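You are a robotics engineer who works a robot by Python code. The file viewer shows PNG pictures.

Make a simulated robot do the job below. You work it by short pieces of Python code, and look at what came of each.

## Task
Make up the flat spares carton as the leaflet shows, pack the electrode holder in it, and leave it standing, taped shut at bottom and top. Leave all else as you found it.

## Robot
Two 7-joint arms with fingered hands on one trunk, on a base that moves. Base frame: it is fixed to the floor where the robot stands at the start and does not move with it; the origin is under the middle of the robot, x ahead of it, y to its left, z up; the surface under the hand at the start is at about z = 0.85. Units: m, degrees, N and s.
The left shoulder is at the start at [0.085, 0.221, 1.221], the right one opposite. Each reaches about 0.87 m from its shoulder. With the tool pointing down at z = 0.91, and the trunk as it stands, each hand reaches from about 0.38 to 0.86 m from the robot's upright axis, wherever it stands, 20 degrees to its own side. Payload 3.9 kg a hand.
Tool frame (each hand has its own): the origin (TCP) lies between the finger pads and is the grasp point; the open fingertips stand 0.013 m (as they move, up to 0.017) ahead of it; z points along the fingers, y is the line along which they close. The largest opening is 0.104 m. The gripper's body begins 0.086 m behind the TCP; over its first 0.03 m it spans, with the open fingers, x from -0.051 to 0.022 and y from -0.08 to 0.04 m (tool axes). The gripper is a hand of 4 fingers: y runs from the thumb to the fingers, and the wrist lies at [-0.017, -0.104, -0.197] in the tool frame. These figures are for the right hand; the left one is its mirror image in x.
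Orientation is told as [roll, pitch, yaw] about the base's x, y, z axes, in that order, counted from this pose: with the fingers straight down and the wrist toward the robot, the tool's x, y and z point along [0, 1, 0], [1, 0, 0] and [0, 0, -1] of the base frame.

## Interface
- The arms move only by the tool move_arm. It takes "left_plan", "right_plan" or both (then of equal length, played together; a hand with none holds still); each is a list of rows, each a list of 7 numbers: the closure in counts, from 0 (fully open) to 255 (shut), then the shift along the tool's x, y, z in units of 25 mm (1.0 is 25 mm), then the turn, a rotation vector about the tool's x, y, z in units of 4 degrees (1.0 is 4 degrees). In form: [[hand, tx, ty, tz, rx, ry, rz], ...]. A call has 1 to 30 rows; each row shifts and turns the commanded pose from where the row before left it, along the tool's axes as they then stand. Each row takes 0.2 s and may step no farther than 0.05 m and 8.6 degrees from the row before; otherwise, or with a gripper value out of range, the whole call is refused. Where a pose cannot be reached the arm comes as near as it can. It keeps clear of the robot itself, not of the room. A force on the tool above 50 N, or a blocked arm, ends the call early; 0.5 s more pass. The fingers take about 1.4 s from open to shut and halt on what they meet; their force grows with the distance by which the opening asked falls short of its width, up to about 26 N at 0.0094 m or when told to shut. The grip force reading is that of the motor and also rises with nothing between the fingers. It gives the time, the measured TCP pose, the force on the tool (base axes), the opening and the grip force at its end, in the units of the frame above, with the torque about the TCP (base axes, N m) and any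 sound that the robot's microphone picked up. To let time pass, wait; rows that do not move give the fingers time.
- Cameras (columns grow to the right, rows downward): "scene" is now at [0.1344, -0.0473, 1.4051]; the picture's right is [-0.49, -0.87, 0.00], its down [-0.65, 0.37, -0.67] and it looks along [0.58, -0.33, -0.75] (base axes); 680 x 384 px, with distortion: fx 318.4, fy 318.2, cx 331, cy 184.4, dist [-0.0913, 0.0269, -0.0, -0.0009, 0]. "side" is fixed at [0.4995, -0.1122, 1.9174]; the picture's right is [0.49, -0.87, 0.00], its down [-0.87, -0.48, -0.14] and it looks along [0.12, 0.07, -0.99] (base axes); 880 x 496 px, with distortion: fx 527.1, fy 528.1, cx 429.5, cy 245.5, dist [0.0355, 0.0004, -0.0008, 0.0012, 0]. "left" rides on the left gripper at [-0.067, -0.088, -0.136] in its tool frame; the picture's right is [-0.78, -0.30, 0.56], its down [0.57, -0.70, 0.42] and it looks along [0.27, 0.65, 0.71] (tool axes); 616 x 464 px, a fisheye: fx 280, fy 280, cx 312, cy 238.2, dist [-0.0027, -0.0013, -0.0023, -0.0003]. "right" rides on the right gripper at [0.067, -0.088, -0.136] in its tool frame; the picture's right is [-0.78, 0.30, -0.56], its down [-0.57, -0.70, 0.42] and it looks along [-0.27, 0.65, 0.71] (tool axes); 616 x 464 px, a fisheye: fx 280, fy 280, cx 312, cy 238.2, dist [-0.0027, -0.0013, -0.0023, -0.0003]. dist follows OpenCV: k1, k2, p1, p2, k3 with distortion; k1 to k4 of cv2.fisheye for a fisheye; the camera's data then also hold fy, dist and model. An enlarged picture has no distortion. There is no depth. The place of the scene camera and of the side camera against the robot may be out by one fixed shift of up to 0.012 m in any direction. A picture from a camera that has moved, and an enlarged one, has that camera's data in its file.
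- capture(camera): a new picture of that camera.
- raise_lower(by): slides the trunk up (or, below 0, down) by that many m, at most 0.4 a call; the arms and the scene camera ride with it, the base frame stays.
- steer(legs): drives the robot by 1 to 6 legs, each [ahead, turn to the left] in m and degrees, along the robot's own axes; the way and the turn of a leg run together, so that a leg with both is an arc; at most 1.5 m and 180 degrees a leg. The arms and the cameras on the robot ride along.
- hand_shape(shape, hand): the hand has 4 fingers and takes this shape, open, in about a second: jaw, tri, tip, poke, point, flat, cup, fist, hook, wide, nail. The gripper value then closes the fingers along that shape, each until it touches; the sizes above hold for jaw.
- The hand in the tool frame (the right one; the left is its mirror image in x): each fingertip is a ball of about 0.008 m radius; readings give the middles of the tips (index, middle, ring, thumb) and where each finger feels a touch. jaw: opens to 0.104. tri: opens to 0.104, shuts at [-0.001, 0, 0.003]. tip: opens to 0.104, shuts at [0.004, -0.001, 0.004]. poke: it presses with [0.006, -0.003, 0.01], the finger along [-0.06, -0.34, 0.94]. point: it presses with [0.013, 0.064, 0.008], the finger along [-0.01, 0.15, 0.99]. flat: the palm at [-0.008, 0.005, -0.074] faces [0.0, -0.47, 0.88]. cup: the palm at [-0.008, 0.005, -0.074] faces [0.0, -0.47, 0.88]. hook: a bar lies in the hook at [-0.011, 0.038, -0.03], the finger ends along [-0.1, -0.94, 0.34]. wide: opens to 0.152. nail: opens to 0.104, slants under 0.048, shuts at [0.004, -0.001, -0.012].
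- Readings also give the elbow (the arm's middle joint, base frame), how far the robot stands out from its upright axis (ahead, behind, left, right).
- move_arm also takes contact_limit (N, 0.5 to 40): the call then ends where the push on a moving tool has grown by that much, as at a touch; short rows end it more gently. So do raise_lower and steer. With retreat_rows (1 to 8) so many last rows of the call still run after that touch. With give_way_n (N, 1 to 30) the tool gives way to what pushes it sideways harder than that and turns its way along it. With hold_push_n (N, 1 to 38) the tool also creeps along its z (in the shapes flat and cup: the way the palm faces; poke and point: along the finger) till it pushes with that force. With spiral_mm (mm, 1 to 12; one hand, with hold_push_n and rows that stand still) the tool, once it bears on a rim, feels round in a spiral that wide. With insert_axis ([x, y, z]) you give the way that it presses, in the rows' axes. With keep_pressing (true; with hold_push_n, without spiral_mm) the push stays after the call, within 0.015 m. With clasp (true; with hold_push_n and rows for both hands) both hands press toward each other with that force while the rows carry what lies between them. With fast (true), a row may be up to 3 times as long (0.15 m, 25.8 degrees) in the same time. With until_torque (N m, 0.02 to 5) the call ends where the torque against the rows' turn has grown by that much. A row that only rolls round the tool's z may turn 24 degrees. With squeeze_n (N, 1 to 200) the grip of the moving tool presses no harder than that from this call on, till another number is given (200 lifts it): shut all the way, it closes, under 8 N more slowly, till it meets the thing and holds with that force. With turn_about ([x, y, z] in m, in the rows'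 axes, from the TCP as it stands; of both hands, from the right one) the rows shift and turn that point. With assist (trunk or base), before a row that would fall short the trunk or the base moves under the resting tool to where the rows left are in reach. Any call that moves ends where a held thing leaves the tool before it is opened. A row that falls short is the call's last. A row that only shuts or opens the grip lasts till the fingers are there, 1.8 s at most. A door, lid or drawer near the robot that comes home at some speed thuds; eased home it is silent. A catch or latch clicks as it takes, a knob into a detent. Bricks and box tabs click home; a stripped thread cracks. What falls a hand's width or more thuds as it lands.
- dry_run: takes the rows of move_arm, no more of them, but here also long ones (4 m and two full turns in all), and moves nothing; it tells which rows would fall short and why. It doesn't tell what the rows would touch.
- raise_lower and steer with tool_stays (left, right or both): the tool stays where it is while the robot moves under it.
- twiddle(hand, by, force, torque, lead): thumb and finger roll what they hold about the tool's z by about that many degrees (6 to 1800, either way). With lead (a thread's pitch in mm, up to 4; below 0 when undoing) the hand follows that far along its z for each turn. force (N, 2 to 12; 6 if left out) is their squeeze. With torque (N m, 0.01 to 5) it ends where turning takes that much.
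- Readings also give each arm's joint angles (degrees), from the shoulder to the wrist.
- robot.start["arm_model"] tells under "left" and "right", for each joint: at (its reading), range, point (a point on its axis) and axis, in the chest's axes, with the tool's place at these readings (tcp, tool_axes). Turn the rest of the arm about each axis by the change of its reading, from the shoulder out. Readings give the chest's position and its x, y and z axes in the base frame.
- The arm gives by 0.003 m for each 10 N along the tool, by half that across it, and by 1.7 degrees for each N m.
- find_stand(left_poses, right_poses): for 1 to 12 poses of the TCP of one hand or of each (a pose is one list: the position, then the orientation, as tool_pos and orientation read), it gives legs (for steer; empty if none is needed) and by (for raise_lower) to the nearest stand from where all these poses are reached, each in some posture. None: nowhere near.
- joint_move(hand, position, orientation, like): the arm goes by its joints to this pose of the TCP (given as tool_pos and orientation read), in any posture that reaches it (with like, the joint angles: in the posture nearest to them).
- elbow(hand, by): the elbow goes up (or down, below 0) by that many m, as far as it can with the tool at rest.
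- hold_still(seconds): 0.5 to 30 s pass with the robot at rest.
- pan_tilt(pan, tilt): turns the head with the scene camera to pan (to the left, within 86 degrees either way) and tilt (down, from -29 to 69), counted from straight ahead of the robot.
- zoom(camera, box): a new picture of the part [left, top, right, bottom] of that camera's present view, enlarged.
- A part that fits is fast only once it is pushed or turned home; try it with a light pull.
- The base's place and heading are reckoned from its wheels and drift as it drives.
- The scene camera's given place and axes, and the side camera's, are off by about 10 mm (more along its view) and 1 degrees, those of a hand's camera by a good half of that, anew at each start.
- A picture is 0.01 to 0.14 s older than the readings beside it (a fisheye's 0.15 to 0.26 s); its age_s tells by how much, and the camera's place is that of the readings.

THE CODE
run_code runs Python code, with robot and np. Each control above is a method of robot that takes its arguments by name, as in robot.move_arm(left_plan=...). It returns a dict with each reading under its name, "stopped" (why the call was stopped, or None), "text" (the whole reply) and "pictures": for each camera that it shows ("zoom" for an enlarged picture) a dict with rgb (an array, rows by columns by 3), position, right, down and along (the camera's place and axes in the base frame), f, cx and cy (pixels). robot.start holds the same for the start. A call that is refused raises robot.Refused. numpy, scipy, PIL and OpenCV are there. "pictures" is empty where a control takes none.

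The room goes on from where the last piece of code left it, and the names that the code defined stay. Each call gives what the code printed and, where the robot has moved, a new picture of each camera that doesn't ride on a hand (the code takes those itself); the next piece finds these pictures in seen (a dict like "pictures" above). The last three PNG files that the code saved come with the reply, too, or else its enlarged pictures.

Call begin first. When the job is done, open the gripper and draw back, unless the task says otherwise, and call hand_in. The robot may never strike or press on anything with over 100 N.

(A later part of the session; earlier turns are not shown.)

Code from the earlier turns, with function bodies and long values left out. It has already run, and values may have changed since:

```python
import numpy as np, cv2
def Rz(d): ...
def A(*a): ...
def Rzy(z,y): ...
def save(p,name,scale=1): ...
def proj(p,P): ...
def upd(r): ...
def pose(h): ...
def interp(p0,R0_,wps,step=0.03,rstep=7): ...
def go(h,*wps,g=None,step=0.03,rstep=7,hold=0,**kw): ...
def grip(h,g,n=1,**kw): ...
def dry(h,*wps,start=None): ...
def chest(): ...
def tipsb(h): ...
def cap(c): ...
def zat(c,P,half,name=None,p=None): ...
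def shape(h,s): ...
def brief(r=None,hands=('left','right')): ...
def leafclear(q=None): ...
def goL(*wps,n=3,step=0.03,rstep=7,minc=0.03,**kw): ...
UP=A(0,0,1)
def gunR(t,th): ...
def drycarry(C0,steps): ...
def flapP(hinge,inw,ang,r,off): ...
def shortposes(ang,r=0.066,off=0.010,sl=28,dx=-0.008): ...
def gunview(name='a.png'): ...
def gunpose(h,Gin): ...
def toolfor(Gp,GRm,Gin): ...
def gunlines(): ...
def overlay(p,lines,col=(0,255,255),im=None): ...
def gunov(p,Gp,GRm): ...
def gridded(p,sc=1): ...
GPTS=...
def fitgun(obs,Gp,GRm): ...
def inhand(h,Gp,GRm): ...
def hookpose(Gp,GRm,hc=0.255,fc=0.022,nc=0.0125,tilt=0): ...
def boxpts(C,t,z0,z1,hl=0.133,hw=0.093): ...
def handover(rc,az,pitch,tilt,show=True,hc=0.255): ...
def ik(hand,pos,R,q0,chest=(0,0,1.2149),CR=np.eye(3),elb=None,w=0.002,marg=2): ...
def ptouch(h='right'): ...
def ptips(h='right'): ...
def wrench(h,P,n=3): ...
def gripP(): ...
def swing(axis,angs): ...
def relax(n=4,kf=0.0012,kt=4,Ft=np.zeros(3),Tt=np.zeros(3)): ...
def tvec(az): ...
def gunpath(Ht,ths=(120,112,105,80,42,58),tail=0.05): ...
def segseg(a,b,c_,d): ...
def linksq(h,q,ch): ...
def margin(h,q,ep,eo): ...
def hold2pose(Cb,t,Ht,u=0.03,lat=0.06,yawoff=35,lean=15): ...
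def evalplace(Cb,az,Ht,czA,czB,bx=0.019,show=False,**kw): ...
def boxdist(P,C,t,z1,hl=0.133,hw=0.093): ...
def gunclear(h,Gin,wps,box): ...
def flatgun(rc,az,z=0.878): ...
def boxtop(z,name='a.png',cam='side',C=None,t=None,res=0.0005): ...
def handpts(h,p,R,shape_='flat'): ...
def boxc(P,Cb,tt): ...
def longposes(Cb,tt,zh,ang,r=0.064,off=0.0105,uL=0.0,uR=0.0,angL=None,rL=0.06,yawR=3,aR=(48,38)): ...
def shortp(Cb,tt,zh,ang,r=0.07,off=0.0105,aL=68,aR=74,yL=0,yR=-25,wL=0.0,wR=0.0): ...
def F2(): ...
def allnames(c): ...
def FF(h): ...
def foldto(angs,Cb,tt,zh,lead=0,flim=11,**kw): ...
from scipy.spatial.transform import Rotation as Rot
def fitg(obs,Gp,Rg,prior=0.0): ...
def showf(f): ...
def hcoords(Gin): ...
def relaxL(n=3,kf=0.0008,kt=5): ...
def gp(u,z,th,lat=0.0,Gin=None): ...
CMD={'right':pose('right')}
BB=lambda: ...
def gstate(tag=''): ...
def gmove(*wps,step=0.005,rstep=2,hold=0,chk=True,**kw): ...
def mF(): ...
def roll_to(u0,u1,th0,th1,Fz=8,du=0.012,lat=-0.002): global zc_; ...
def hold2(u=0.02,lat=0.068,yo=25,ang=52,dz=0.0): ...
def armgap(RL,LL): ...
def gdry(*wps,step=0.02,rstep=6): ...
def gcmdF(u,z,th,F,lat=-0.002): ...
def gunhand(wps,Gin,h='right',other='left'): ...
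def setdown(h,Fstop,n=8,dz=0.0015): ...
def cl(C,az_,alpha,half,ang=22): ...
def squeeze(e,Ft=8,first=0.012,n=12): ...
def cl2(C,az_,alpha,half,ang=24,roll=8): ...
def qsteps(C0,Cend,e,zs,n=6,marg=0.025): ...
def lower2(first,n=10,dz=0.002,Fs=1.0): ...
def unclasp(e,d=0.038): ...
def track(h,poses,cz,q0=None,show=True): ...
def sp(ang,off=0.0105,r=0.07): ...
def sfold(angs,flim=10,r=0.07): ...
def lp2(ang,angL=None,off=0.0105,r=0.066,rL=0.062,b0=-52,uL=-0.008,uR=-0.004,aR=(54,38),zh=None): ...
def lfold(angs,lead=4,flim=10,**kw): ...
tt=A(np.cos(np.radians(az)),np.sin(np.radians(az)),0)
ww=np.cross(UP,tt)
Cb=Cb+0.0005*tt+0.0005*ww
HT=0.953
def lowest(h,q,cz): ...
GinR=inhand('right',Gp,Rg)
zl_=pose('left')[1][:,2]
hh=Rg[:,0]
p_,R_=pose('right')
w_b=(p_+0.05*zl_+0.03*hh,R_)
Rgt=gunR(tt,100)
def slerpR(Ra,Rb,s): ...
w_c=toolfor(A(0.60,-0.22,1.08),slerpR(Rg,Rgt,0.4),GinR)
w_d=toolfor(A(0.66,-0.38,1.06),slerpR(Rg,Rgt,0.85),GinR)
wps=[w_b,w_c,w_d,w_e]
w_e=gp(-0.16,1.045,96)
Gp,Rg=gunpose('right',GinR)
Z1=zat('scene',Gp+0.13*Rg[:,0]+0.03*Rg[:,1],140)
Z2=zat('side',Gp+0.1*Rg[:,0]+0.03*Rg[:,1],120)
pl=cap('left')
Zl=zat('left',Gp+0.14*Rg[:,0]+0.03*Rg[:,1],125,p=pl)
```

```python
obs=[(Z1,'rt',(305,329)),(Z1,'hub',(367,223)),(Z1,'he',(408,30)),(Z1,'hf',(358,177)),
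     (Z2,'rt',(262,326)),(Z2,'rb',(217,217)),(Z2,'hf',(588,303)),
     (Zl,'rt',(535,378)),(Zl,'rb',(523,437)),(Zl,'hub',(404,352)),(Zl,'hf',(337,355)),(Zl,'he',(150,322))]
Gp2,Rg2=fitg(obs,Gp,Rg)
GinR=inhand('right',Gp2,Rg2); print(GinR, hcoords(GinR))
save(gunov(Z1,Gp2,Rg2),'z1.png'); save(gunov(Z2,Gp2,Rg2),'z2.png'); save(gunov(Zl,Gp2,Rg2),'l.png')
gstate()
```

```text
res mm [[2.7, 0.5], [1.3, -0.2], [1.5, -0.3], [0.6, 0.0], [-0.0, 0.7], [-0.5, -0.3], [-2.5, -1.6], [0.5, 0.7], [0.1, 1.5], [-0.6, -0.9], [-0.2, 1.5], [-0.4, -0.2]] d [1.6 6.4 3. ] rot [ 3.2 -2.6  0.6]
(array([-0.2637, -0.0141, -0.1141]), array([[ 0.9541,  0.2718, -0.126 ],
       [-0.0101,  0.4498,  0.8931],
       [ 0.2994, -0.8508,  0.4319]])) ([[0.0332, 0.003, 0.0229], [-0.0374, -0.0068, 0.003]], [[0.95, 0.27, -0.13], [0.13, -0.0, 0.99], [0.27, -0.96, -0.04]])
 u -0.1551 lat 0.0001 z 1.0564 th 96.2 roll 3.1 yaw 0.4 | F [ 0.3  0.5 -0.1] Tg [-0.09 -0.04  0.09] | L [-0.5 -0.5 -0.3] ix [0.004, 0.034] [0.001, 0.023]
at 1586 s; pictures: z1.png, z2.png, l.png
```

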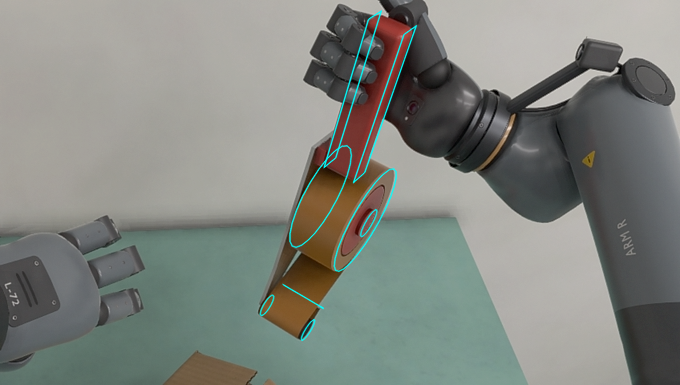

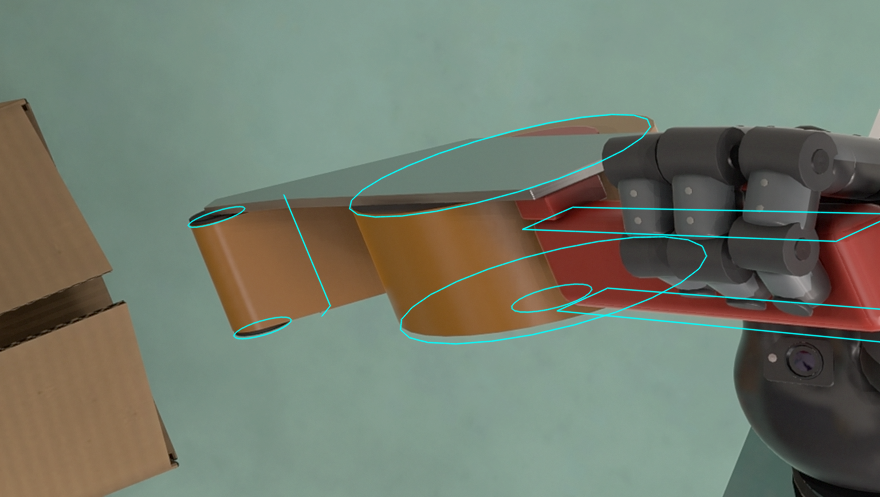

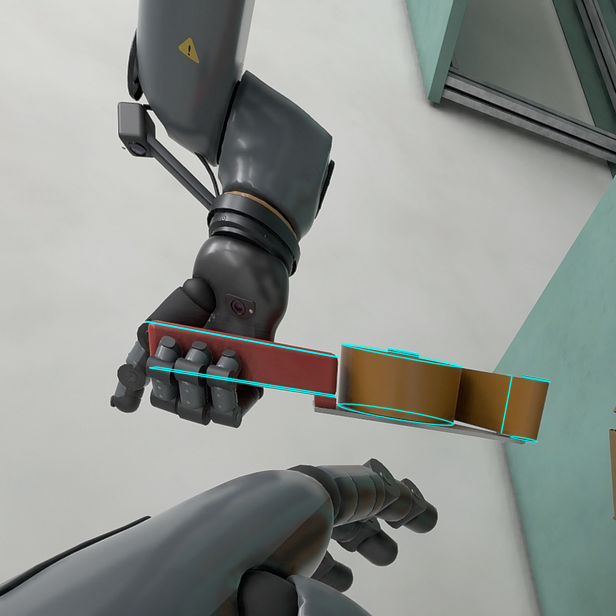

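```python
shape('left','jaw'); grip('left',140)
H1=(Cb*A(1,1,0)+0.07*tt+(HT+0.012)*UP,Rzy(-UP,ww))
wps=[(H1[0]+0.19*UP+A(0.02,0.03,0),slerpR(pose('left')[1],H1[1],0.5)),(H1[0]+0.08*UP,H1[1])]
track('left',interp(*pose('left'),wps,0.04,10),chest()[0][2])
goL(*wps,minc=0.05)
S1=[(-0.165,HT-0.057,100),(-0.145,HT-0.057,104),(-0.12,HT-0.057,104),(-0.12,HT,102),(-0.12,HT+0.014,99),(-0.045,HT+0.012,90)]
for cz in (1.22,1.26,1.30):
    track('right',[gp(*s) for s in S1],cz)
```

```text
t=1589.6 stopped=None
 left p=[0.5004, -0.2156, 1.224] o=[39.2, 1.9, -58.7] F=[0.1, 0.6, 0.5] T=[0.0, -0.04, -0.01] gap=0.0469 gf=0.2 q=[17.2, 42.2, -45.0, 140.6, 5.9, -80.0, -5.1] elb=[0.1912, 0.0834, 1.2427]
  | left_mean force: [0.23, 0.08, 0.03]
  | right_mean force: [0.0, 0.14, -4.1]
  | right_touch: [[0.0088, -0.0051, -0.0456], [-0.0107, -0.0047, -0.0515], [-0.0294, -0.0025, -0.0576], [0.0225, -0.0096, -0.0689]]
left 1.4548 [(7, np.float64(0.25)), (8, np.float64(0.24)), (11, np.float64(0.23)), (15, np.float64(0.23)), (21, np.float64(0.22)), (29, np.float64(0.2)), (39, np.float64(0.19)), (44, np.float64(0.18))] [  7.  20. -34. 137.   9. -85. -33.] [ 53.  39. -67.  94. 100. -71. -76.]
t=1594.0 stopped=None
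 left p=[0.4738, -0.2936, 1.044] o=[0.0, 0.4, -129.5] F=[-0.4, 0.3, 0.1] T=[-0.01, -0.02, -0.01] gap=0.0469 gf=0.1 q=[39.3, 30.7, -50.6, 93.9, 84.8, -84.0, -74.6] elb=[0.2945, 0.0164, 1.2737]
  | right_touch: [[0.0083, -0.0047, -0.0465], [-0.0098, -0.0056, -0.0518], [-0.0292, -0.0032, -0.0564], [0.0229, -0.0084, -0.0695]]
clear [np.float64(0.198), np.float64(0.172), np.float64(0.267), np.float64(0.243)]
right 1.22 [(39, None), (39, None), (39, None), (40, None), (41, None), (31, None)] [ 42.  18.  15.  69. 111. -76.  40.] [ 26.  21.  -1. 113. 103. -55.  58.]
right 1.26 [(37, None), (38, None), (38, None), (39, None), (40, None), (33, None)] [ 41.  17.  15.  64. 112. -78.  35.] [ 23.  20.  -1. 111. 105. -56.  51.]
right 1.3 [(35, None), (36, None), (37, None), (38, None), (39, None), (35, None)] [ 41.  16.  16.  57. 112. -80.  28.] [ 20.  18.  -2. 109. 107. -57.  45.]
at 1594 s; pictures: scene, side
```

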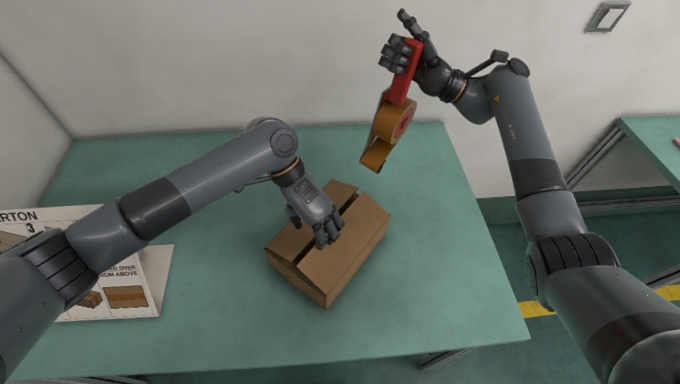

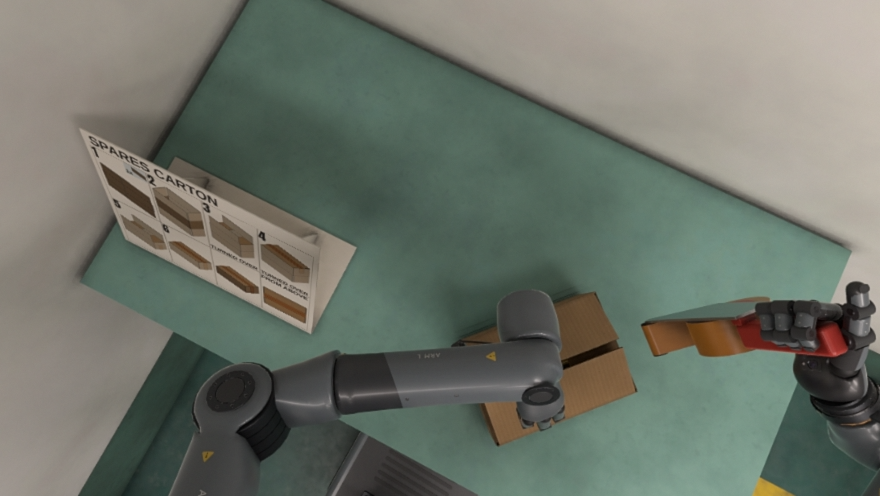

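```python
SA=[(-0.165,HT-0.057,100),(-0.145,HT-0.057,104),(-0.12,HT,102),(-0.12,HT+0.014,99),(-0.045,HT+0.012,90),(0.0,HT+0.012,82),(0.04,HT+0.012,72),(0.085,HT+0.012,60),(0.125,HT+0.012,48),(0.145,HT+0.005,32),(0.145,HT-0.01,16),(0.135,HT-0.06,16),(0.145,HT-0.06,35),(0.145,HT-0.06,54)]
for cz in (1.31,1.34,1.37,1.40):
    o=track('right',[gp(*s) for s in SA],cz)
    print('   q4',[round(x[2][3]) for x in o])
```

```text
right 1.31 [(34, None), (35, None), (38, None), (39, None), (36, None), (22, None), (11, None), (11, None), (10, None), (16, None), (28, None), (35, None), (23, None), (18, None)] [ 41.  16.  16.  55. 112. -81.  27.] [ 19.  33. -75. 126. -10. -12. 105.]
   q4 [55, 56, 77, 82, 108, 122, 133, 133, 134, 128, 116, 109, 121, 126]
right 1.34 [(31, None), (32, None), (38, None), (38, None), (39, None), (25, None), (13, None), (11, None), (14, None), (20, None), (32, None), (39, None), (28, None), (21, None)] [ 43.  16.  18.  47. 111. -84.  21.] [ 15.  32. -75. 123.  -8.  -8. 100.]
   q4 [47, 48, 73, 79, 105, 119, 131, 133, 130, 124, 112, 104, 116, 123]
right 1.37 [(27, None), (28, None), (37, None), (38, None), (39, None), (28, None), (16, None), (10, None), (17, None), (24, None), (38, None), (38, None), (32, None), (25, None)] [ 48.  15.  22.  35. 107. -88.  14.] [ 12.  31. -74. 119.  -5.  -5.  94.]
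   q4 [35, 36, 68, 75, 102, 116, 128, 134, 127, 120, 106, 97, 112, 119]
right 1.4 [(-5, None), (-5, None), (36, None), (37, None), (38, None), (31, None), (19, None), (12, None), (21, None), (29, None), (38, None), (35, None), (37, None), (29, None)] [ 54.  15.  40.  21.  89. -93.   6.] [ 10.  30. -75. 115.  -1.  -1.  87.]
   q4 [21, 21, 62, 70, 98, 113, 125, 132, 123, 115, 101, 91, 107, 115]
at 1594 s; pictures: none, as the robot has not moved
```

```python
r=upd(robot.raise_lower(by=-0.105,tool_stays='both')); brief(r,['left','right']); print(chest()[0],leafclear())
CMD['right']=pose('right')
gstate()
gmove((-0.175,1.03,99,0),step=0.01,rstep=2)
gstate()
gdry(*[s+(0,) for s in SA[:5]])
```

```text
t=1596.2 stopped=None
 left p=[0.4729, -0.2943, 1.0453] o=[-0.1, 0.4, -129.6] F=[0.1, -0.2, -0.1] T=[0.04, 0.02, 0.0] gap=0.0469 gf=0.2 q=[44.0, 34.4, -43.5, 103.9, 91.6, -91.8, -64.4] elb=[0.3149, 0.0298, 1.197]
 right p=[0.6654, -0.4339, 1.3437] o=[113.8, 0.5, 24.4] F=[-0.1, 0.6, -4.1] T=[0.2, 0.11, 0.03] gap=0.0024 gf=25.6 q=[37.6, 30.5, 1.1, 77.9, 129.5, -64.9, 35.9] elb=[0.2985, -0.6603, 1.1763]
  | right_touch: [[0.009, -0.0055, -0.0462], [-0.0097, -0.0057, -0.0516], [-0.0291, -0.0028, -0.057], [0.0226, -0.0089, -0.069]]
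[ 0.0196 -0.3116  1.3493] [np.float64(0.141), np.float64(0.129), np.float64(0.267), np.float64(0.242)]
 u -0.1574 lat -0.0009 z 1.0565 th 95.7 roll 2.9 yaw 0.4 | F [ 0.5 -0.4  0. ] Tg [-0.05 -0.02  0.01] | L [-0.2  0.1 -0.1] ix [0.003, 0.034] [0.001, 0.023]
 u -0.1755 lat 0.0008 z 1.0295 th 99.0 roll -0.3 yaw 0.2 | F [ 0.1  0.1 -0.1] Tg [-0.06  0.    0.  ] | L [-0.6  0.8  0.5] ix [0.003, 0.033] [0.001, 0.023]
every row is in reach
right fingertips at the last pose, as now bent (base frame): [[0.575, -0.378, 1.244], [0.576, -0.377, 1.225], [0.577, -0.375, 1.206], [0.632, -0.366, 1.285]]
at 1598 s; pictures: scene, side
```

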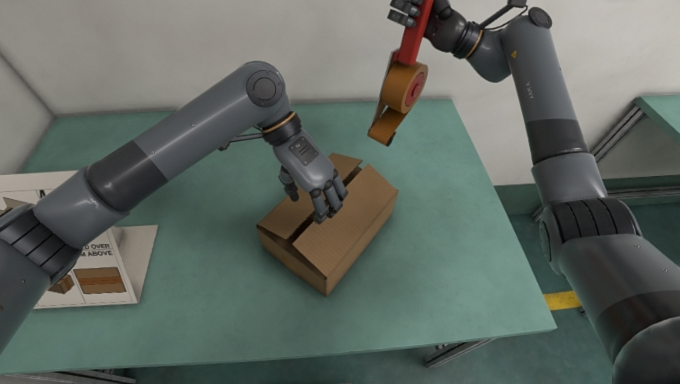

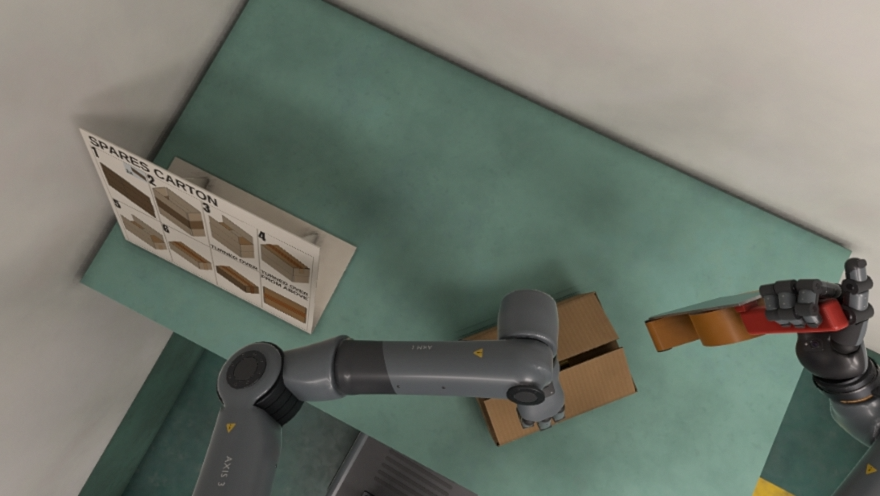

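```python
r=go('left',(H1[0]+0.006*UP,H1[1]),g=140,step=0.006)
print(boxc(tipsb('left'),Cb,tt).round(3))
r=upd(robot.move_arm(left_plan=[[140,0,0,0,0,0,0]]*8,hold_push_n=16,keep_pressing=True)); brief(r,['left'])
print(boxc(tipsb('left'),Cb,tt).round(4))
boxtop(HT,'bt.png',C=Cb,t=tt)
```

```text
t=1600.7 stopped=None
 left p=[0.4739, -0.2965, 0.974] o=[0.0, -0.2, -129.6] F=[-1.0, 0.3, 5.8] T=[0.02, 0.02, 0.05] gap=0.0459 gf=0.1 q=[40.5, 31.7, -48.0, 97.1, 86.8, -86.8, -71.8] elb=[0.2985, 0.0192, 1.1759]
  | left_touch: [[-0.0141, 0.034, 0.0138], [0.0098, 0.029, 0.0131], -, [-0.004, -0.0348, 0.0133]]
  | right_touch: [[0.009, -0.0052, -0.0467], [-0.0103, -0.0043, -0.0521], [-0.0287, -0.0032, -0.0575], [0.0234, -0.0087, -0.0688]]
[[ 0.079  0.032  0.97 ]
 [ 0.058  0.032  0.971]
 [ 0.038  0.033  0.974]
 [ 0.069 -0.03   0.971]]
t=1602.5 stopped=None
 left p=[0.4728, -0.297, 0.9665] o=[0.4, -0.2, -129.6] F=[-1.8, 0.5, 15.2] T=[-0.02, 0.08, -0.03] gap=0.0475 gf=0.0 q=[40.2, 31.2, -48.4, 96.0, 86.4, -86.2, -72.8] elb=[0.3001, 0.0158, 1.1739]
  | left_mean force: [-0.9, 0.09, 10.64]
  | left_still pressing with: 16
  | left_touch: [[-0.0142, 0.032, 0.0131], [0.011, 0.0309, 0.0125], -, [-0.0046, -0.0369, 0.0118]]
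  | right_mean force: [0.16, 0.02, -4.05]
  | right_touch: [[0.0088, -0.0048, -0.047], [-0.0097, -0.0061, -0.0513], [-0.0297, -0.0038, -0.0571], [0.0232, -0.0093, -0.0693]]
[[ 0.079   0.0319  0.9619]
 [ 0.0583  0.034   0.9625]
 [ 0.0381  0.0343  0.9668]
 [ 0.0696 -0.0312  0.9638]]
at 1603 s; pictures: scene, side, bt.png
```

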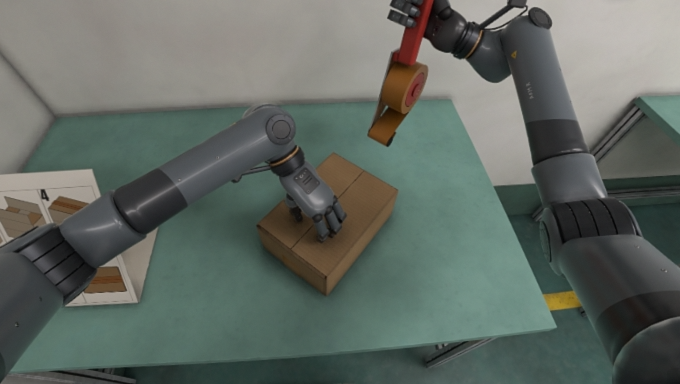

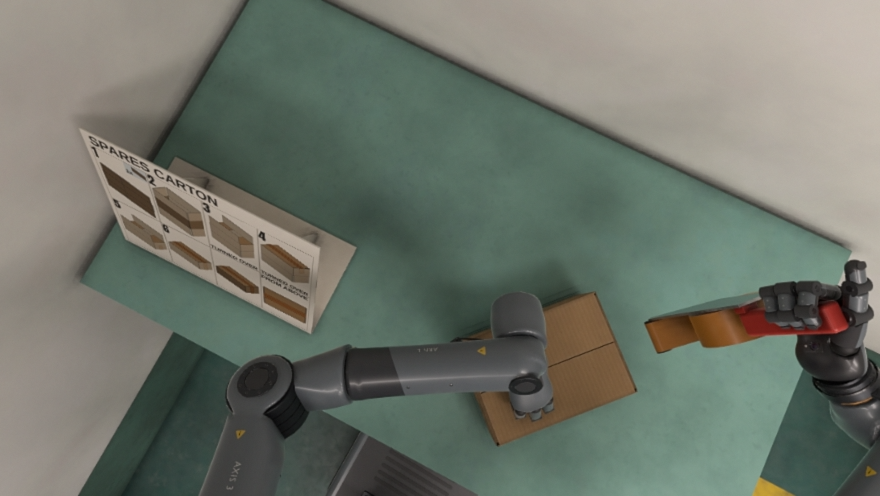

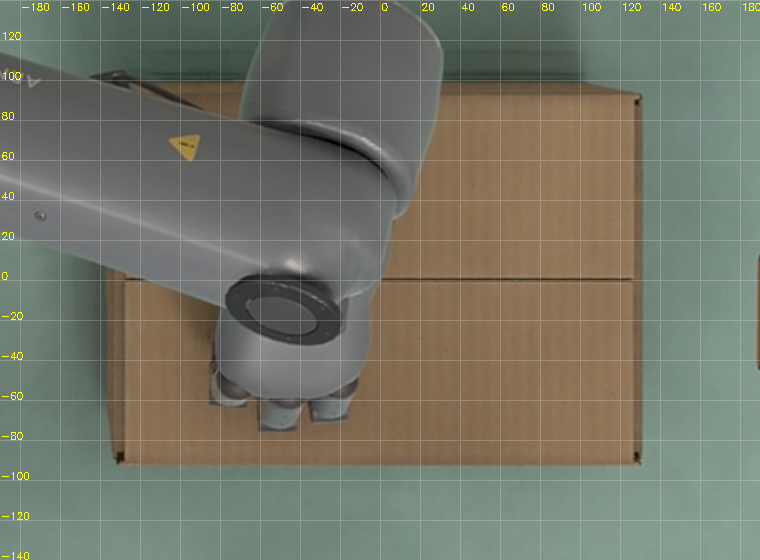

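```python
HT=0.9535
gmove((-0.17,HT,102,0),(-0.165,HT-0.057,104,0),step=0.01,rstep=2,hold=2)
gstate(); print(mF())
Gp,Rg=gunpose('right',GinR)
Z1=zat('scene',Gp+0.07*Rg[:,0],90); Z2=zat('side',Gp+0.04*Rg[:,0]+0.02*tt,70)
save(gunov(Z1,Gp,Rg),'z1.png'); save(gunov(Z2,Gp,Rg),'z2.png')
pr=cap('right'); save(gunov(pr,Gp,Rg),'r.png')
```

```text
u -0.1655 lat 0.0026 z 0.8984 th 103.6 roll 0.1 yaw 0.3 | F [ 0.5 -0.1 -0.1] Tg [-0.09  0.03 -0.03] | L [ 0.   0.1 17. ] ix [0.004, 0.034] [0.001, 0.023]
[ 0.1616  0.0555 -0.37  ]
at 1606 s; pictures: scene, side, z1.png, z2.png, r.png
```

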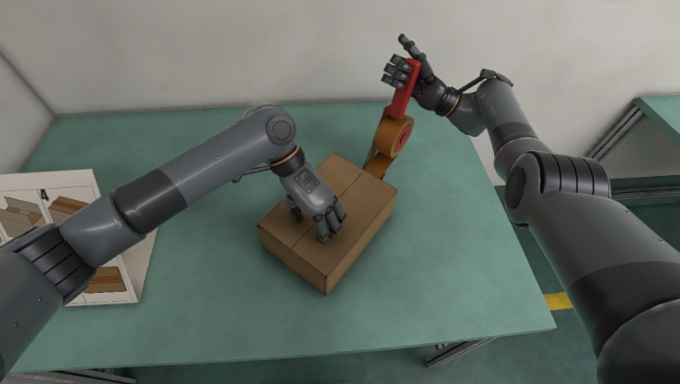

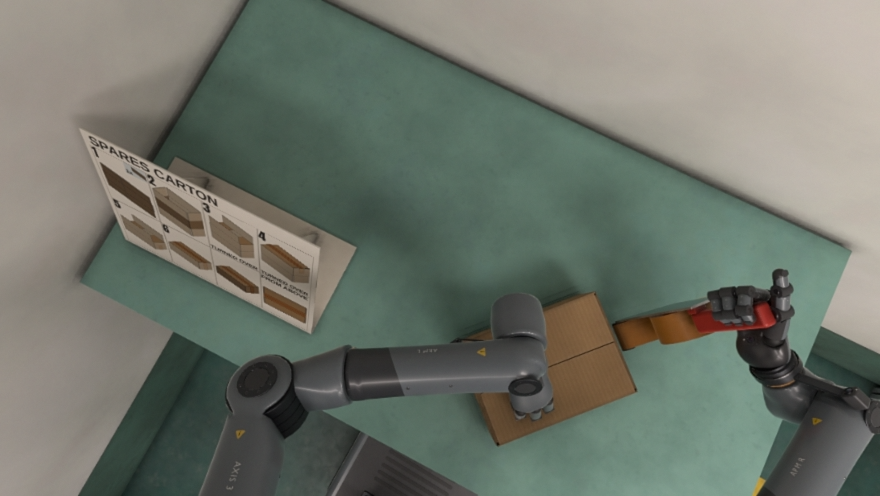

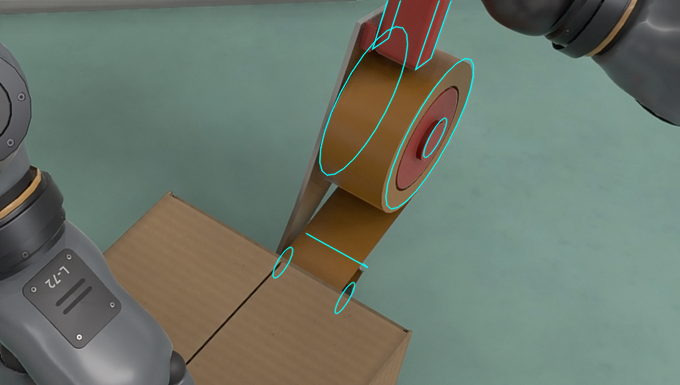

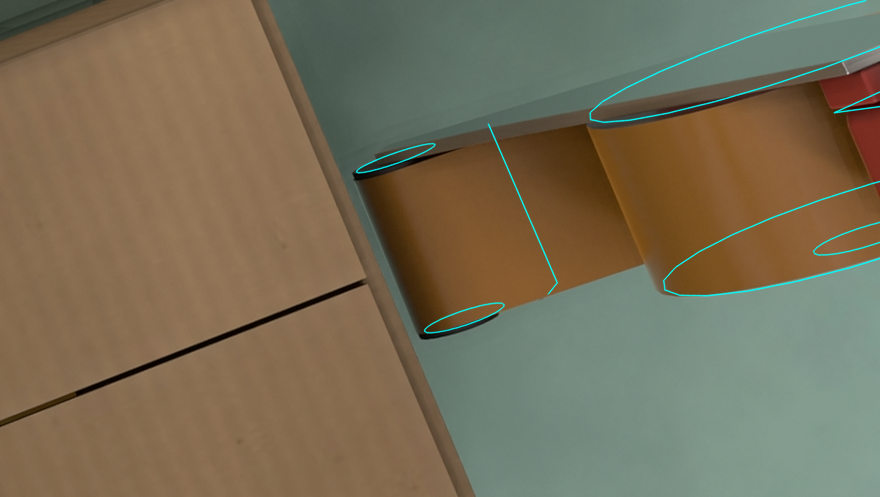

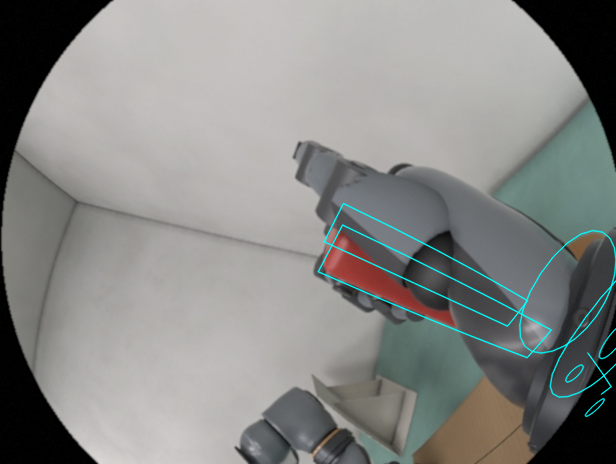

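```python
lat_=-0.004; z0=HT-0.058
gmove((-0.152,z0,104,lat_),step=0.005,hold=2); gstate('free'); print(mF().round(1))
u_=-0.152
for k in range(9):
    u_+=0.005 if k<4 else 0.003
    gmove((u_,z0,104,lat_),step=0.003,hold=3); gstate('cmd %.3f'%u_); F=mF(); print('    mean',F.round(1))
    if -F[0]>4.4: break
boxtop(HT,'bt.png',C=Cb,t=tt)
```

```text
free u -0.1535 lat -0.0023 z 0.8952 th 103.7 roll 0.1 yaw 0.3 | F [0.4 0.  0.3] Tg [-0.07  0.06 -0.02] | L [ 1.6  1.6 14.6] ix [0.004, 0.034] [0.001, 0.023]
[ 0.   0.  -0.2]
cmd -0.147 u -0.1477 lat -0.0041 z 0.8954 th 103.7 roll 0.1 yaw 0.3 | F [ 0.3 -0.3  0.6] Tg [-0.1   0.   -0.01] | L [ 0.8  0.5 17.8] ix [0.004, 0.034] [0.001, 0.023]
    mean [-0.1 -0.4  0.2]
cmd -0.142 u -0.1442 lat -0.0016 z 0.8959 th 103.5 roll -0.1 yaw 0.5 | F [-1.1 -1.5  0.1] Tg [-0.08  0.31 -0.01] | L [ 1.4 -0.1 14.8] ix [0.004, 0.034] [0.0, 0.022]
    mean [-0.7 -0.5 -0. ]
cmd -0.137 u -0.1415 lat -0.0024 z 0.8950 th 103.1 roll 0.0 yaw 0.5 | F [-1.5  0.2  0.7] Tg [-0.07  0.5  -0.  ] | L [ 0.6 -0.3 16.6] ix [0.004, 0.034] [-0.0, 0.023]
    mean [-2.1 -0.3  0. ]
cmd -0.132 u -0.1392 lat -0.0027 z 0.8935 th 102.6 roll -0.0 yaw 0.4 | F [-2.5  0.5  0.2] Tg [-0.13  0.84  0.05] | L [ 0.7  1.2 16.8] ix [0.004, 0.034] [-0.001, 0.021]
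    mean [-3.  -0.1  0.4]
cmd -0.129 u -0.1373 lat 0.0006 z 0.8944 th 102.4 roll -0.1 yaw 0.4 | F [-2.6 -0.  -0.2] Tg [-0.15  0.96  0.03] | L [ 1.6  0.6 16.1] ix [0.003, 0.034] [-0.001, 0.021]
    mean [-3.3 -0.2  0.2]
  >> heard rip
cmd -0.126 u -0.1370 lat -0.0025 z 0.8936 th 101.9 roll -0.0 yaw 0.2 | F [-4.1 -0.2 -0.3] Tg [-0.05  1.13  0.05] | L [ 1.3  2.1 15. ] ix [0.003, 0.034] [-0.001, 0.022]
    mean [-4.6 -0.   0.3]
at 1616 s; pictures: scene, side, bt.png
```

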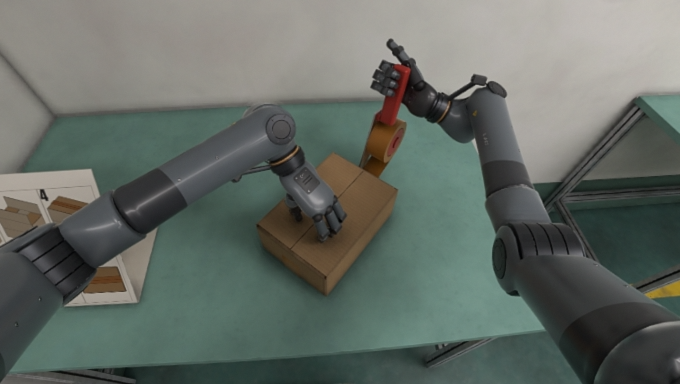

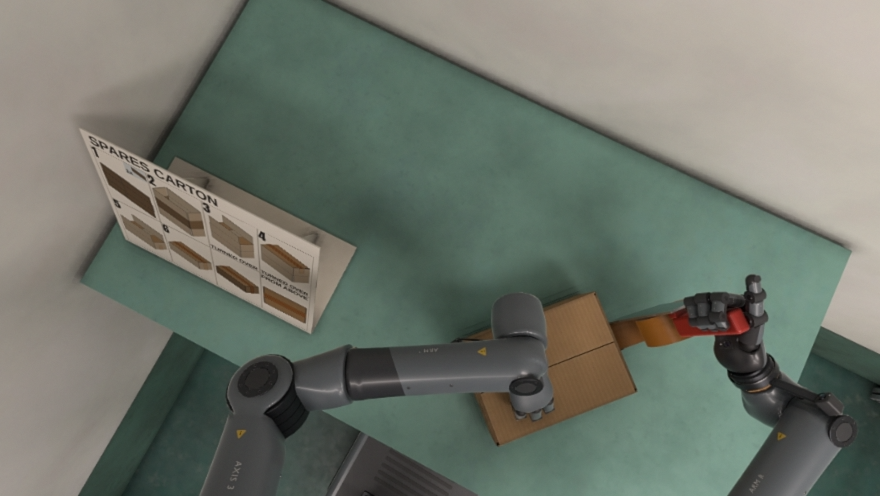

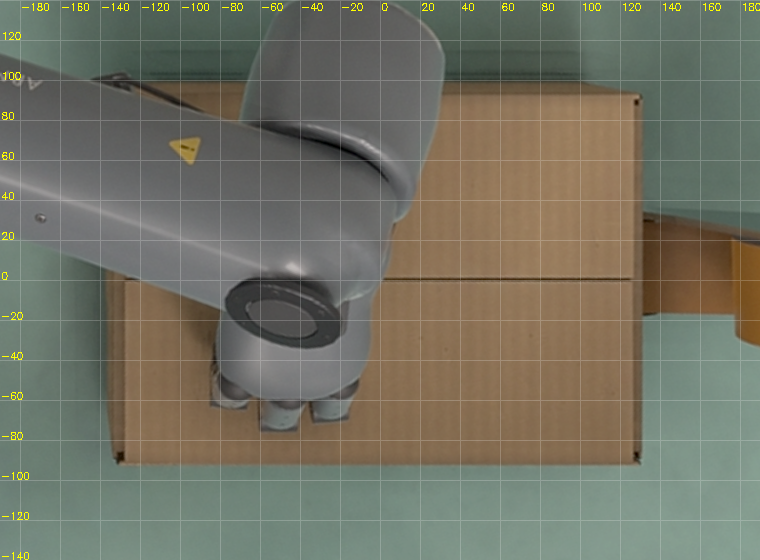

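```python
u_=-0.1255
z_=z0
while z_<HT-0.012:
    z_+=0.007
    gmove((u_,z_,104,lat_),step=0.003,hold=3); gstate('cmd %.4f %.4f'%(u_,z_)); F=mF(); print('    mean',F.round(1))
    u_+=np.clip((4.7+F[0])*0.002,-0.002,0.002)
    if u_>-0.119 or F[2]<-4: break
Gp,Rg=gunpose('right',GinR)
Z2=zat('side',Gp+0.02*Rg[:,0]+0.02*tt,60); save(Z2['rgb'],'z2.png')
pr=cap('right'); save(pr['rgb'],'r.png')
```

```text
cmd -0.1255 0.9025 u -0.1363 lat -0.0016 z 0.9001 th 102.0 roll -0.0 yaw 0.3 | F [-4.1  0.1 -1. ] Tg [-0.1   1.11  0.06] | L [ 1.8  1.2 16.1] ix [0.003, 0.034] [-0.001, 0.022]
    mean [-4.2  0.3 -0.3]
  >> heard snap, rip
cmd -0.1245 0.9095 u -0.1382 lat -0.0017 z 0.9057 th 101.8 roll 0.0 yaw 0.3 | F [-4.3  0.3  0.3] Tg [-0.1   1.13  0.03] | L [ 2.   0.7 16.7] ix [0.003, 0.034] [-0.001, 0.022]
    mean [-4.5 -0.3 -0.1]
cmd -0.1241 0.9165 u -0.1373 lat -0.0024 z 0.9138 th 101.8 roll 0.0 yaw 0.3 | F [-5.8 -0.4 -0.2] Tg [-0.09  1.19  0.01] | L [ 2.   0.4 16.4] ix [0.003, 0.034] [-0.001, 0.022]
    mean [-4.9  0.1 -0.1]
  >> heard rip
cmd -0.1245 0.9235 u -0.1377 lat -0.0028 z 0.9200 th 101.9 roll 0.1 yaw 0.3 | F [-4.2 -0.9  0.2] Tg [-0.07  1.12 -0.  ] | L [ 1.9 -0.8 16.5] ix [0.003, 0.034] [-0.001, 0.022]
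    mean [-4.5 -0.2 -0.1]
cmd -0.1242 0.9305 u -0.1373 lat -0.0017 z 0.9275 th 101.9 roll 0.1 yaw 0.3 | F [-6.3  0.1 -0.4] Tg [-0.13  1.12  0.06] | L [ 1.9  0.1 17. ] ix [0.003, 0.034] [-0.001, 0.022]
    mean [-4.3  0.3 -0.4]
cmd -0.1233 0.9375 u -0.1370 lat -0.0011 z 0.9343 th 101.9 roll -0.1 yaw 0.3 | F [-5.   0.4 -0.3] Tg [-0.14  1.17  0.08] | L [ 1.8  1.2 15.2] ix [0.003, 0.034] [-0.001, 0.022]
    mean [-4.7 -0.  -0.4]
  >> heard rip
cmd -0.1234 0.9445 u -0.1365 lat -0.0033 z 0.9409 th 101.9 roll -0.0 yaw 0.4 | F [-4.   0.5  0.3] Tg [-0.09  1.19  0.06] | L [ 1.2 -0.4 16. ] ix [0.003, 0.034] [-0.001, 0.022]
    mean [-4.8 -0.1 -0.6]
at 1626 s; pictures: scene, side, z2.png, r.png
```

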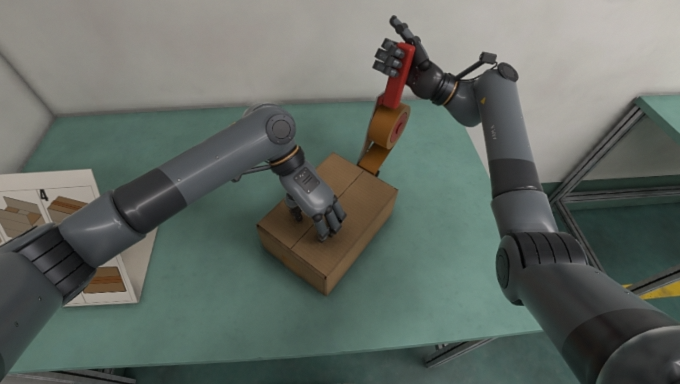

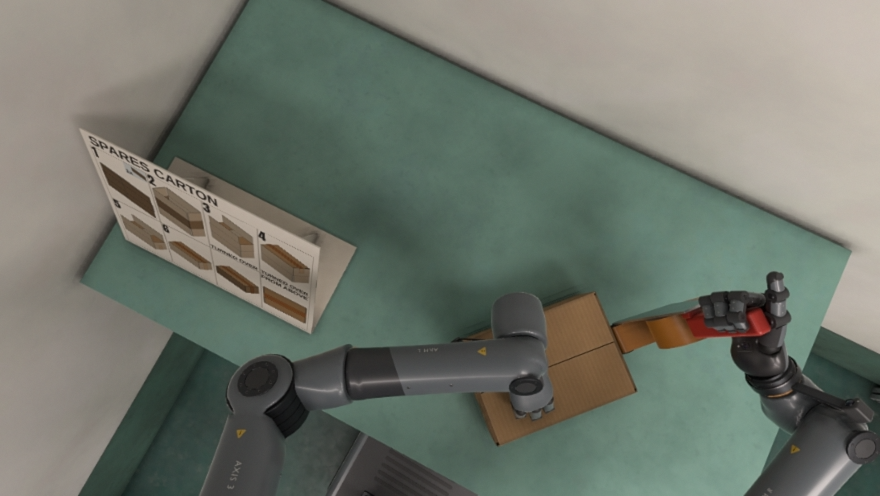

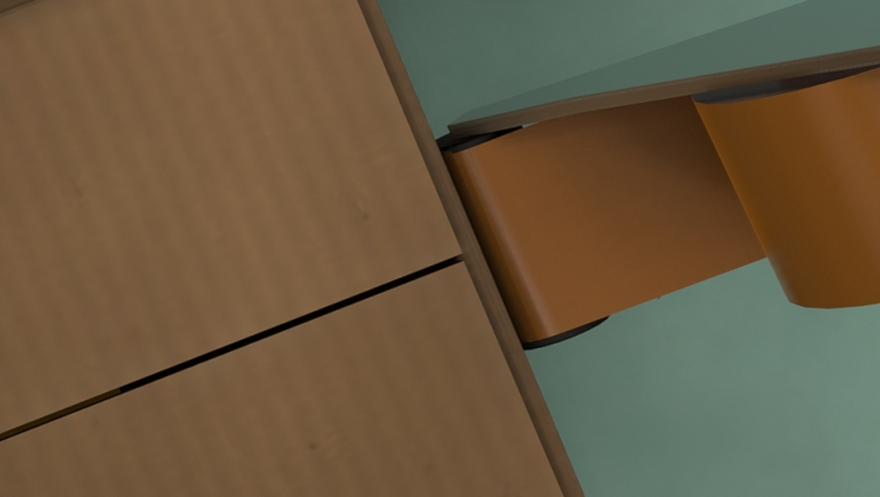

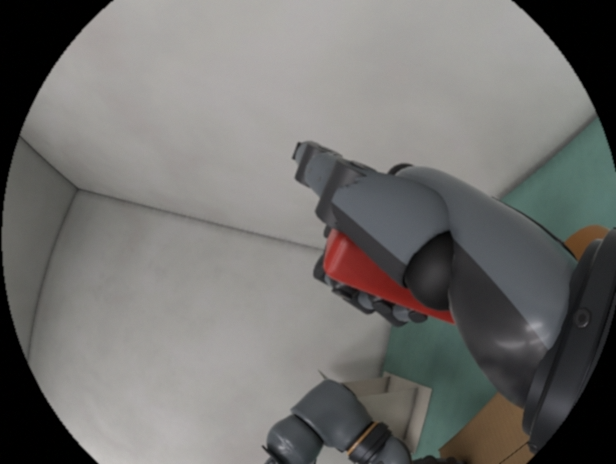

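```python
for (u_,z_,th) in ((-0.1235,0.951,103.5),(-0.1235,0.957,103),(-0.124,0.962,102),(-0.125,0.966,101),(-0.124,0.9675,100),(-0.119,0.9665,99)):
    gmove((u_,z_,th,lat_),step=0.003,hold=3); gstate('cmd %.4f %.4f'%(u_,z_)); F=mF(); print('    mean',F.round(1))
    if abs(F[0])>6 or F[2]>14: break
Gp,Rg=gunpose('right',GinR)
Z2=zat('side',Gp+0.02*Rg[:,0]+0.02*tt,60); save(gunov(Z2,Gp,Rg),'z2.png')
Z1=zat('scene',Gp+0.02*Rg[:,0],60); save(Z1['rgb'],'z1.png')
```

```text
cmd -0.1235 0.9510 u -0.1358 lat -0.0034 z 0.9468 th 101.6 roll -0.0 yaw -0.0 | F [-4.4  0.1 -1.2] Tg [-0.05  1.15  0.02] | L [ 1.5 -0.6 17.6] ix [0.003, 0.034] [-0.001, 0.022]
    mean [-4.7 -0.1 -0.3]
cmd -0.1235 0.9570 u -0.1352 lat -0.0036 z 0.9547 th 101.1 roll 0.1 yaw -0.0 | F [-5.2  0.1  1.3] Tg [-0.11  1.16  0.05] | L [ 1.7  0.3 16.5] ix [0.003, 0.034] [-0.001, 0.022]
    mean [-5.1 -0.2  1. ]
  >> heard rip
cmd -0.1240 0.9620 u -0.1304 lat -0.0034 z 0.9622 th 101.2 roll -0.3 yaw 0.1 | F [-3.1  1.6  2.6] Tg [-0.06  0.68  0.15] | L [-0.4 -1.  15.3] ix [0.003, 0.034] [-0.001, 0.022]
    mean [-3.4  0.   3.6]
cmd -0.1250 0.9660 u -0.1248 lat -0.0032 z 0.9664 th 101.3 roll -0.1 yaw 0.2 | F [0.1 0.1 0.9] Tg [-0.08 -0.04 -0.01] | L [-0.9  0.2 17. ] ix [0.003, 0.034] [-0.001, 0.022]
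    mean [-0.5 -0.1  1.7]
cmd -0.1240 0.9675 u -0.1273 lat -0.0029 z 0.9676 th 99.8 roll -0.0 yaw 0.3 | F [ 0.1  0.2 -0.5] Tg [-0.1   0.01  0.01] | L [-0.7 -0.2 16. ] ix [0.003, 0.034] [-0.001, 0.022]
    mean [ 0.3  0.1 -0.2]
cmd -0.1190 0.9665 u -0.1208 lat -0.0031 z 0.9663 th 98.7 roll -0.0 yaw 0.1 | F [-0.8 -0.5  1.6] Tg [-0.09 -0.1  -0.03] | L [-0.4  0.  15.7] ix [0.003, 0.034] [-0.001, 0.022]
    mean [0.2 0.2 0.7]
at 1635 s; pictures: scene, side, z2.png, z1.png
```

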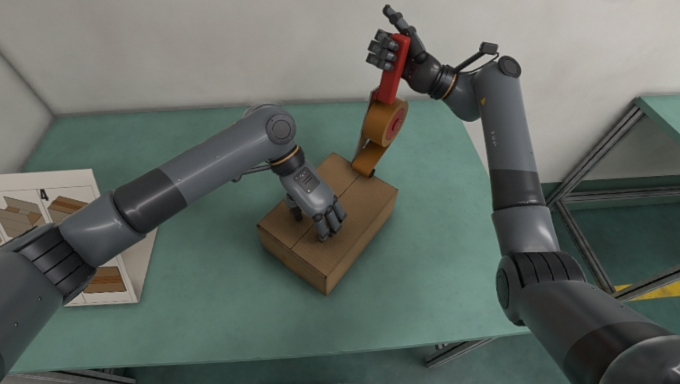

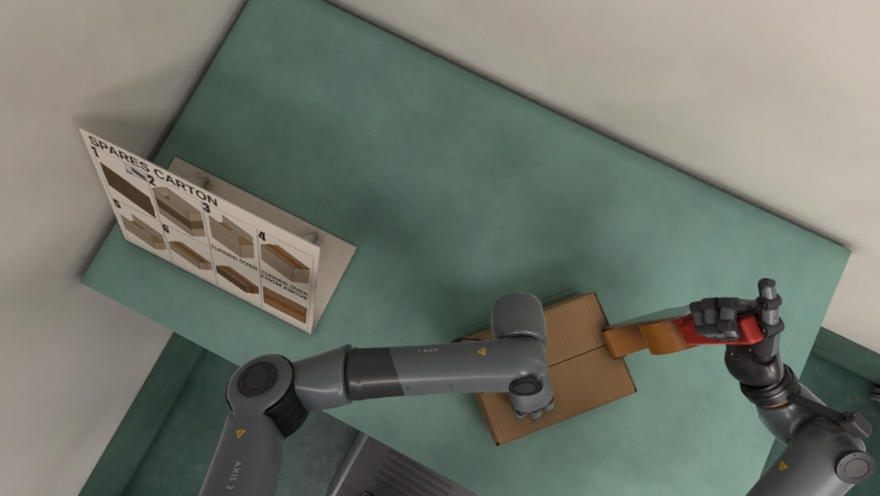

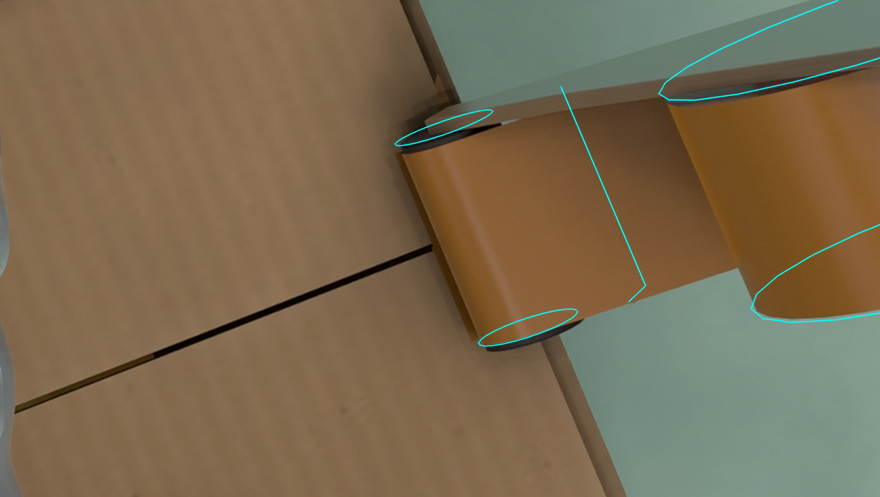

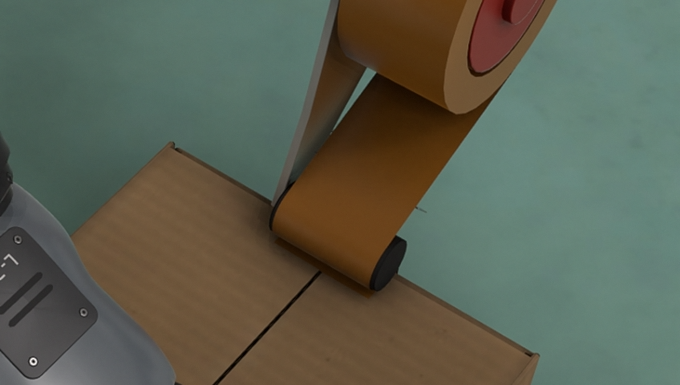

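```python
zc_=0.9635
gmove((-0.119,zc_,99,lat_),step=0.003,hold=3); gstate('cmd z %.4f'%zc_); F=mF(); print('    mean',F.round(1))
zc_+=np.clip((F[2]-8)*0.0004,-0.002,0.002)
roll_to(-0.119,-0.047,99,90,Fz=8,du=0.012,lat=lat_)
Gp,Rg=gunpose('right',GinR)
boxtop(HT,'bt.png',C=Cb,t=tt)
Z1=zat('scene',Gp+0.02*Rg[:,0]-0.03*tt,70); save(Z1['rgb'],'z1.png')
```

```text
cmd z 0.9635 u -0.1216 lat -0.0021 z 0.9647 th 98.7 roll -0.1 yaw 0.1 | F [-0.8  0.1  7.7] Tg [-0.03 -0.28  0.02] | L [-1.7  0.4 14.3] ix [0.002, 0.033] [-0.001, 0.024]
    mean [-1.1  0.1  6.2]
  >> heard rip
cmd u -0.107 z 0.9628 u -0.1096 lat -0.0025 z 0.9646 th 97.3 roll -0.1 yaw 0.2 | F [-1.1 -0.8  7.8] Tg [ 0.03 -0.25 -0.01] | L [-1.2 -0.6 15.9] ix [0.002, 0.033] [-0.001, 0.024]
     mean [-1.3 -0.1  7.7]
cmd u -0.095 z 0.9627 u -0.0951 lat -0.0031 z 0.9651 th 95.7 roll -0.1 yaw 0.5 | F [-1.1  1.   6.9] Tg [ 0.06 -0.25  0.09] | L [-0.6 -1.6 16.4] ix [0.002, 0.033] [-0.001, 0.024]
     mean [-0.8 -0.1  7.6]
  >> heard rip
cmd u -0.083 z 0.9626 u -0.0866 lat -0.0017 z 0.9648 th 94.1 roll -0.2 yaw 0.5 | F [-0.1 -0.5  7.7] Tg [ 0.04 -0.21 -0.03] | L [-2.2 -0.4 17.2] ix [0.002, 0.033] [-0.001, 0.024]
     mean [-0.5  0.1  8.7]
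cmd u -0.071 z 0.9628 u -0.0740 lat -0.0025 z 0.9648 th 92.5 roll -0.2 yaw 0.3 | F [-1.6  0.2  5.2] Tg [-0.01 -0.13 -0.01] | L [-1.  -1.3 16.1] ix [0.002, 0.033] [-0.001, 0.024]
     mean [-0.8 -0.1  6.8]
  >> heard rip
cmd u -0.059 z 0.9624 u -0.0610 lat -0.0018 z 0.9646 th 91.1 roll -0.2 yaw 0.1 | F [-0.5  0.3 10.3] Tg [ 0.05 -0.15  0.09] | L [-1.6 -1.4 16.6] ix [0.002, 0.033] [-0.001, 0.024]
     mean [-0.8  0.2  9.4]
cmd u -0.047 z 0.9628 u -0.0505 lat -0.0019 z 0.9652 th 89.3 roll -0.2 yaw 0.3 | F [-1.2  0.7  8.6] Tg [ 0.1  -0.06  0.02] | L [ 0.  -0.5 16.2] ix [0.002, 0.033] [-0.001, 0.024]
     mean [-1.4  0.5  8.8]
at 1645 s; pictures: scene, side, bt.png, z1.png
```

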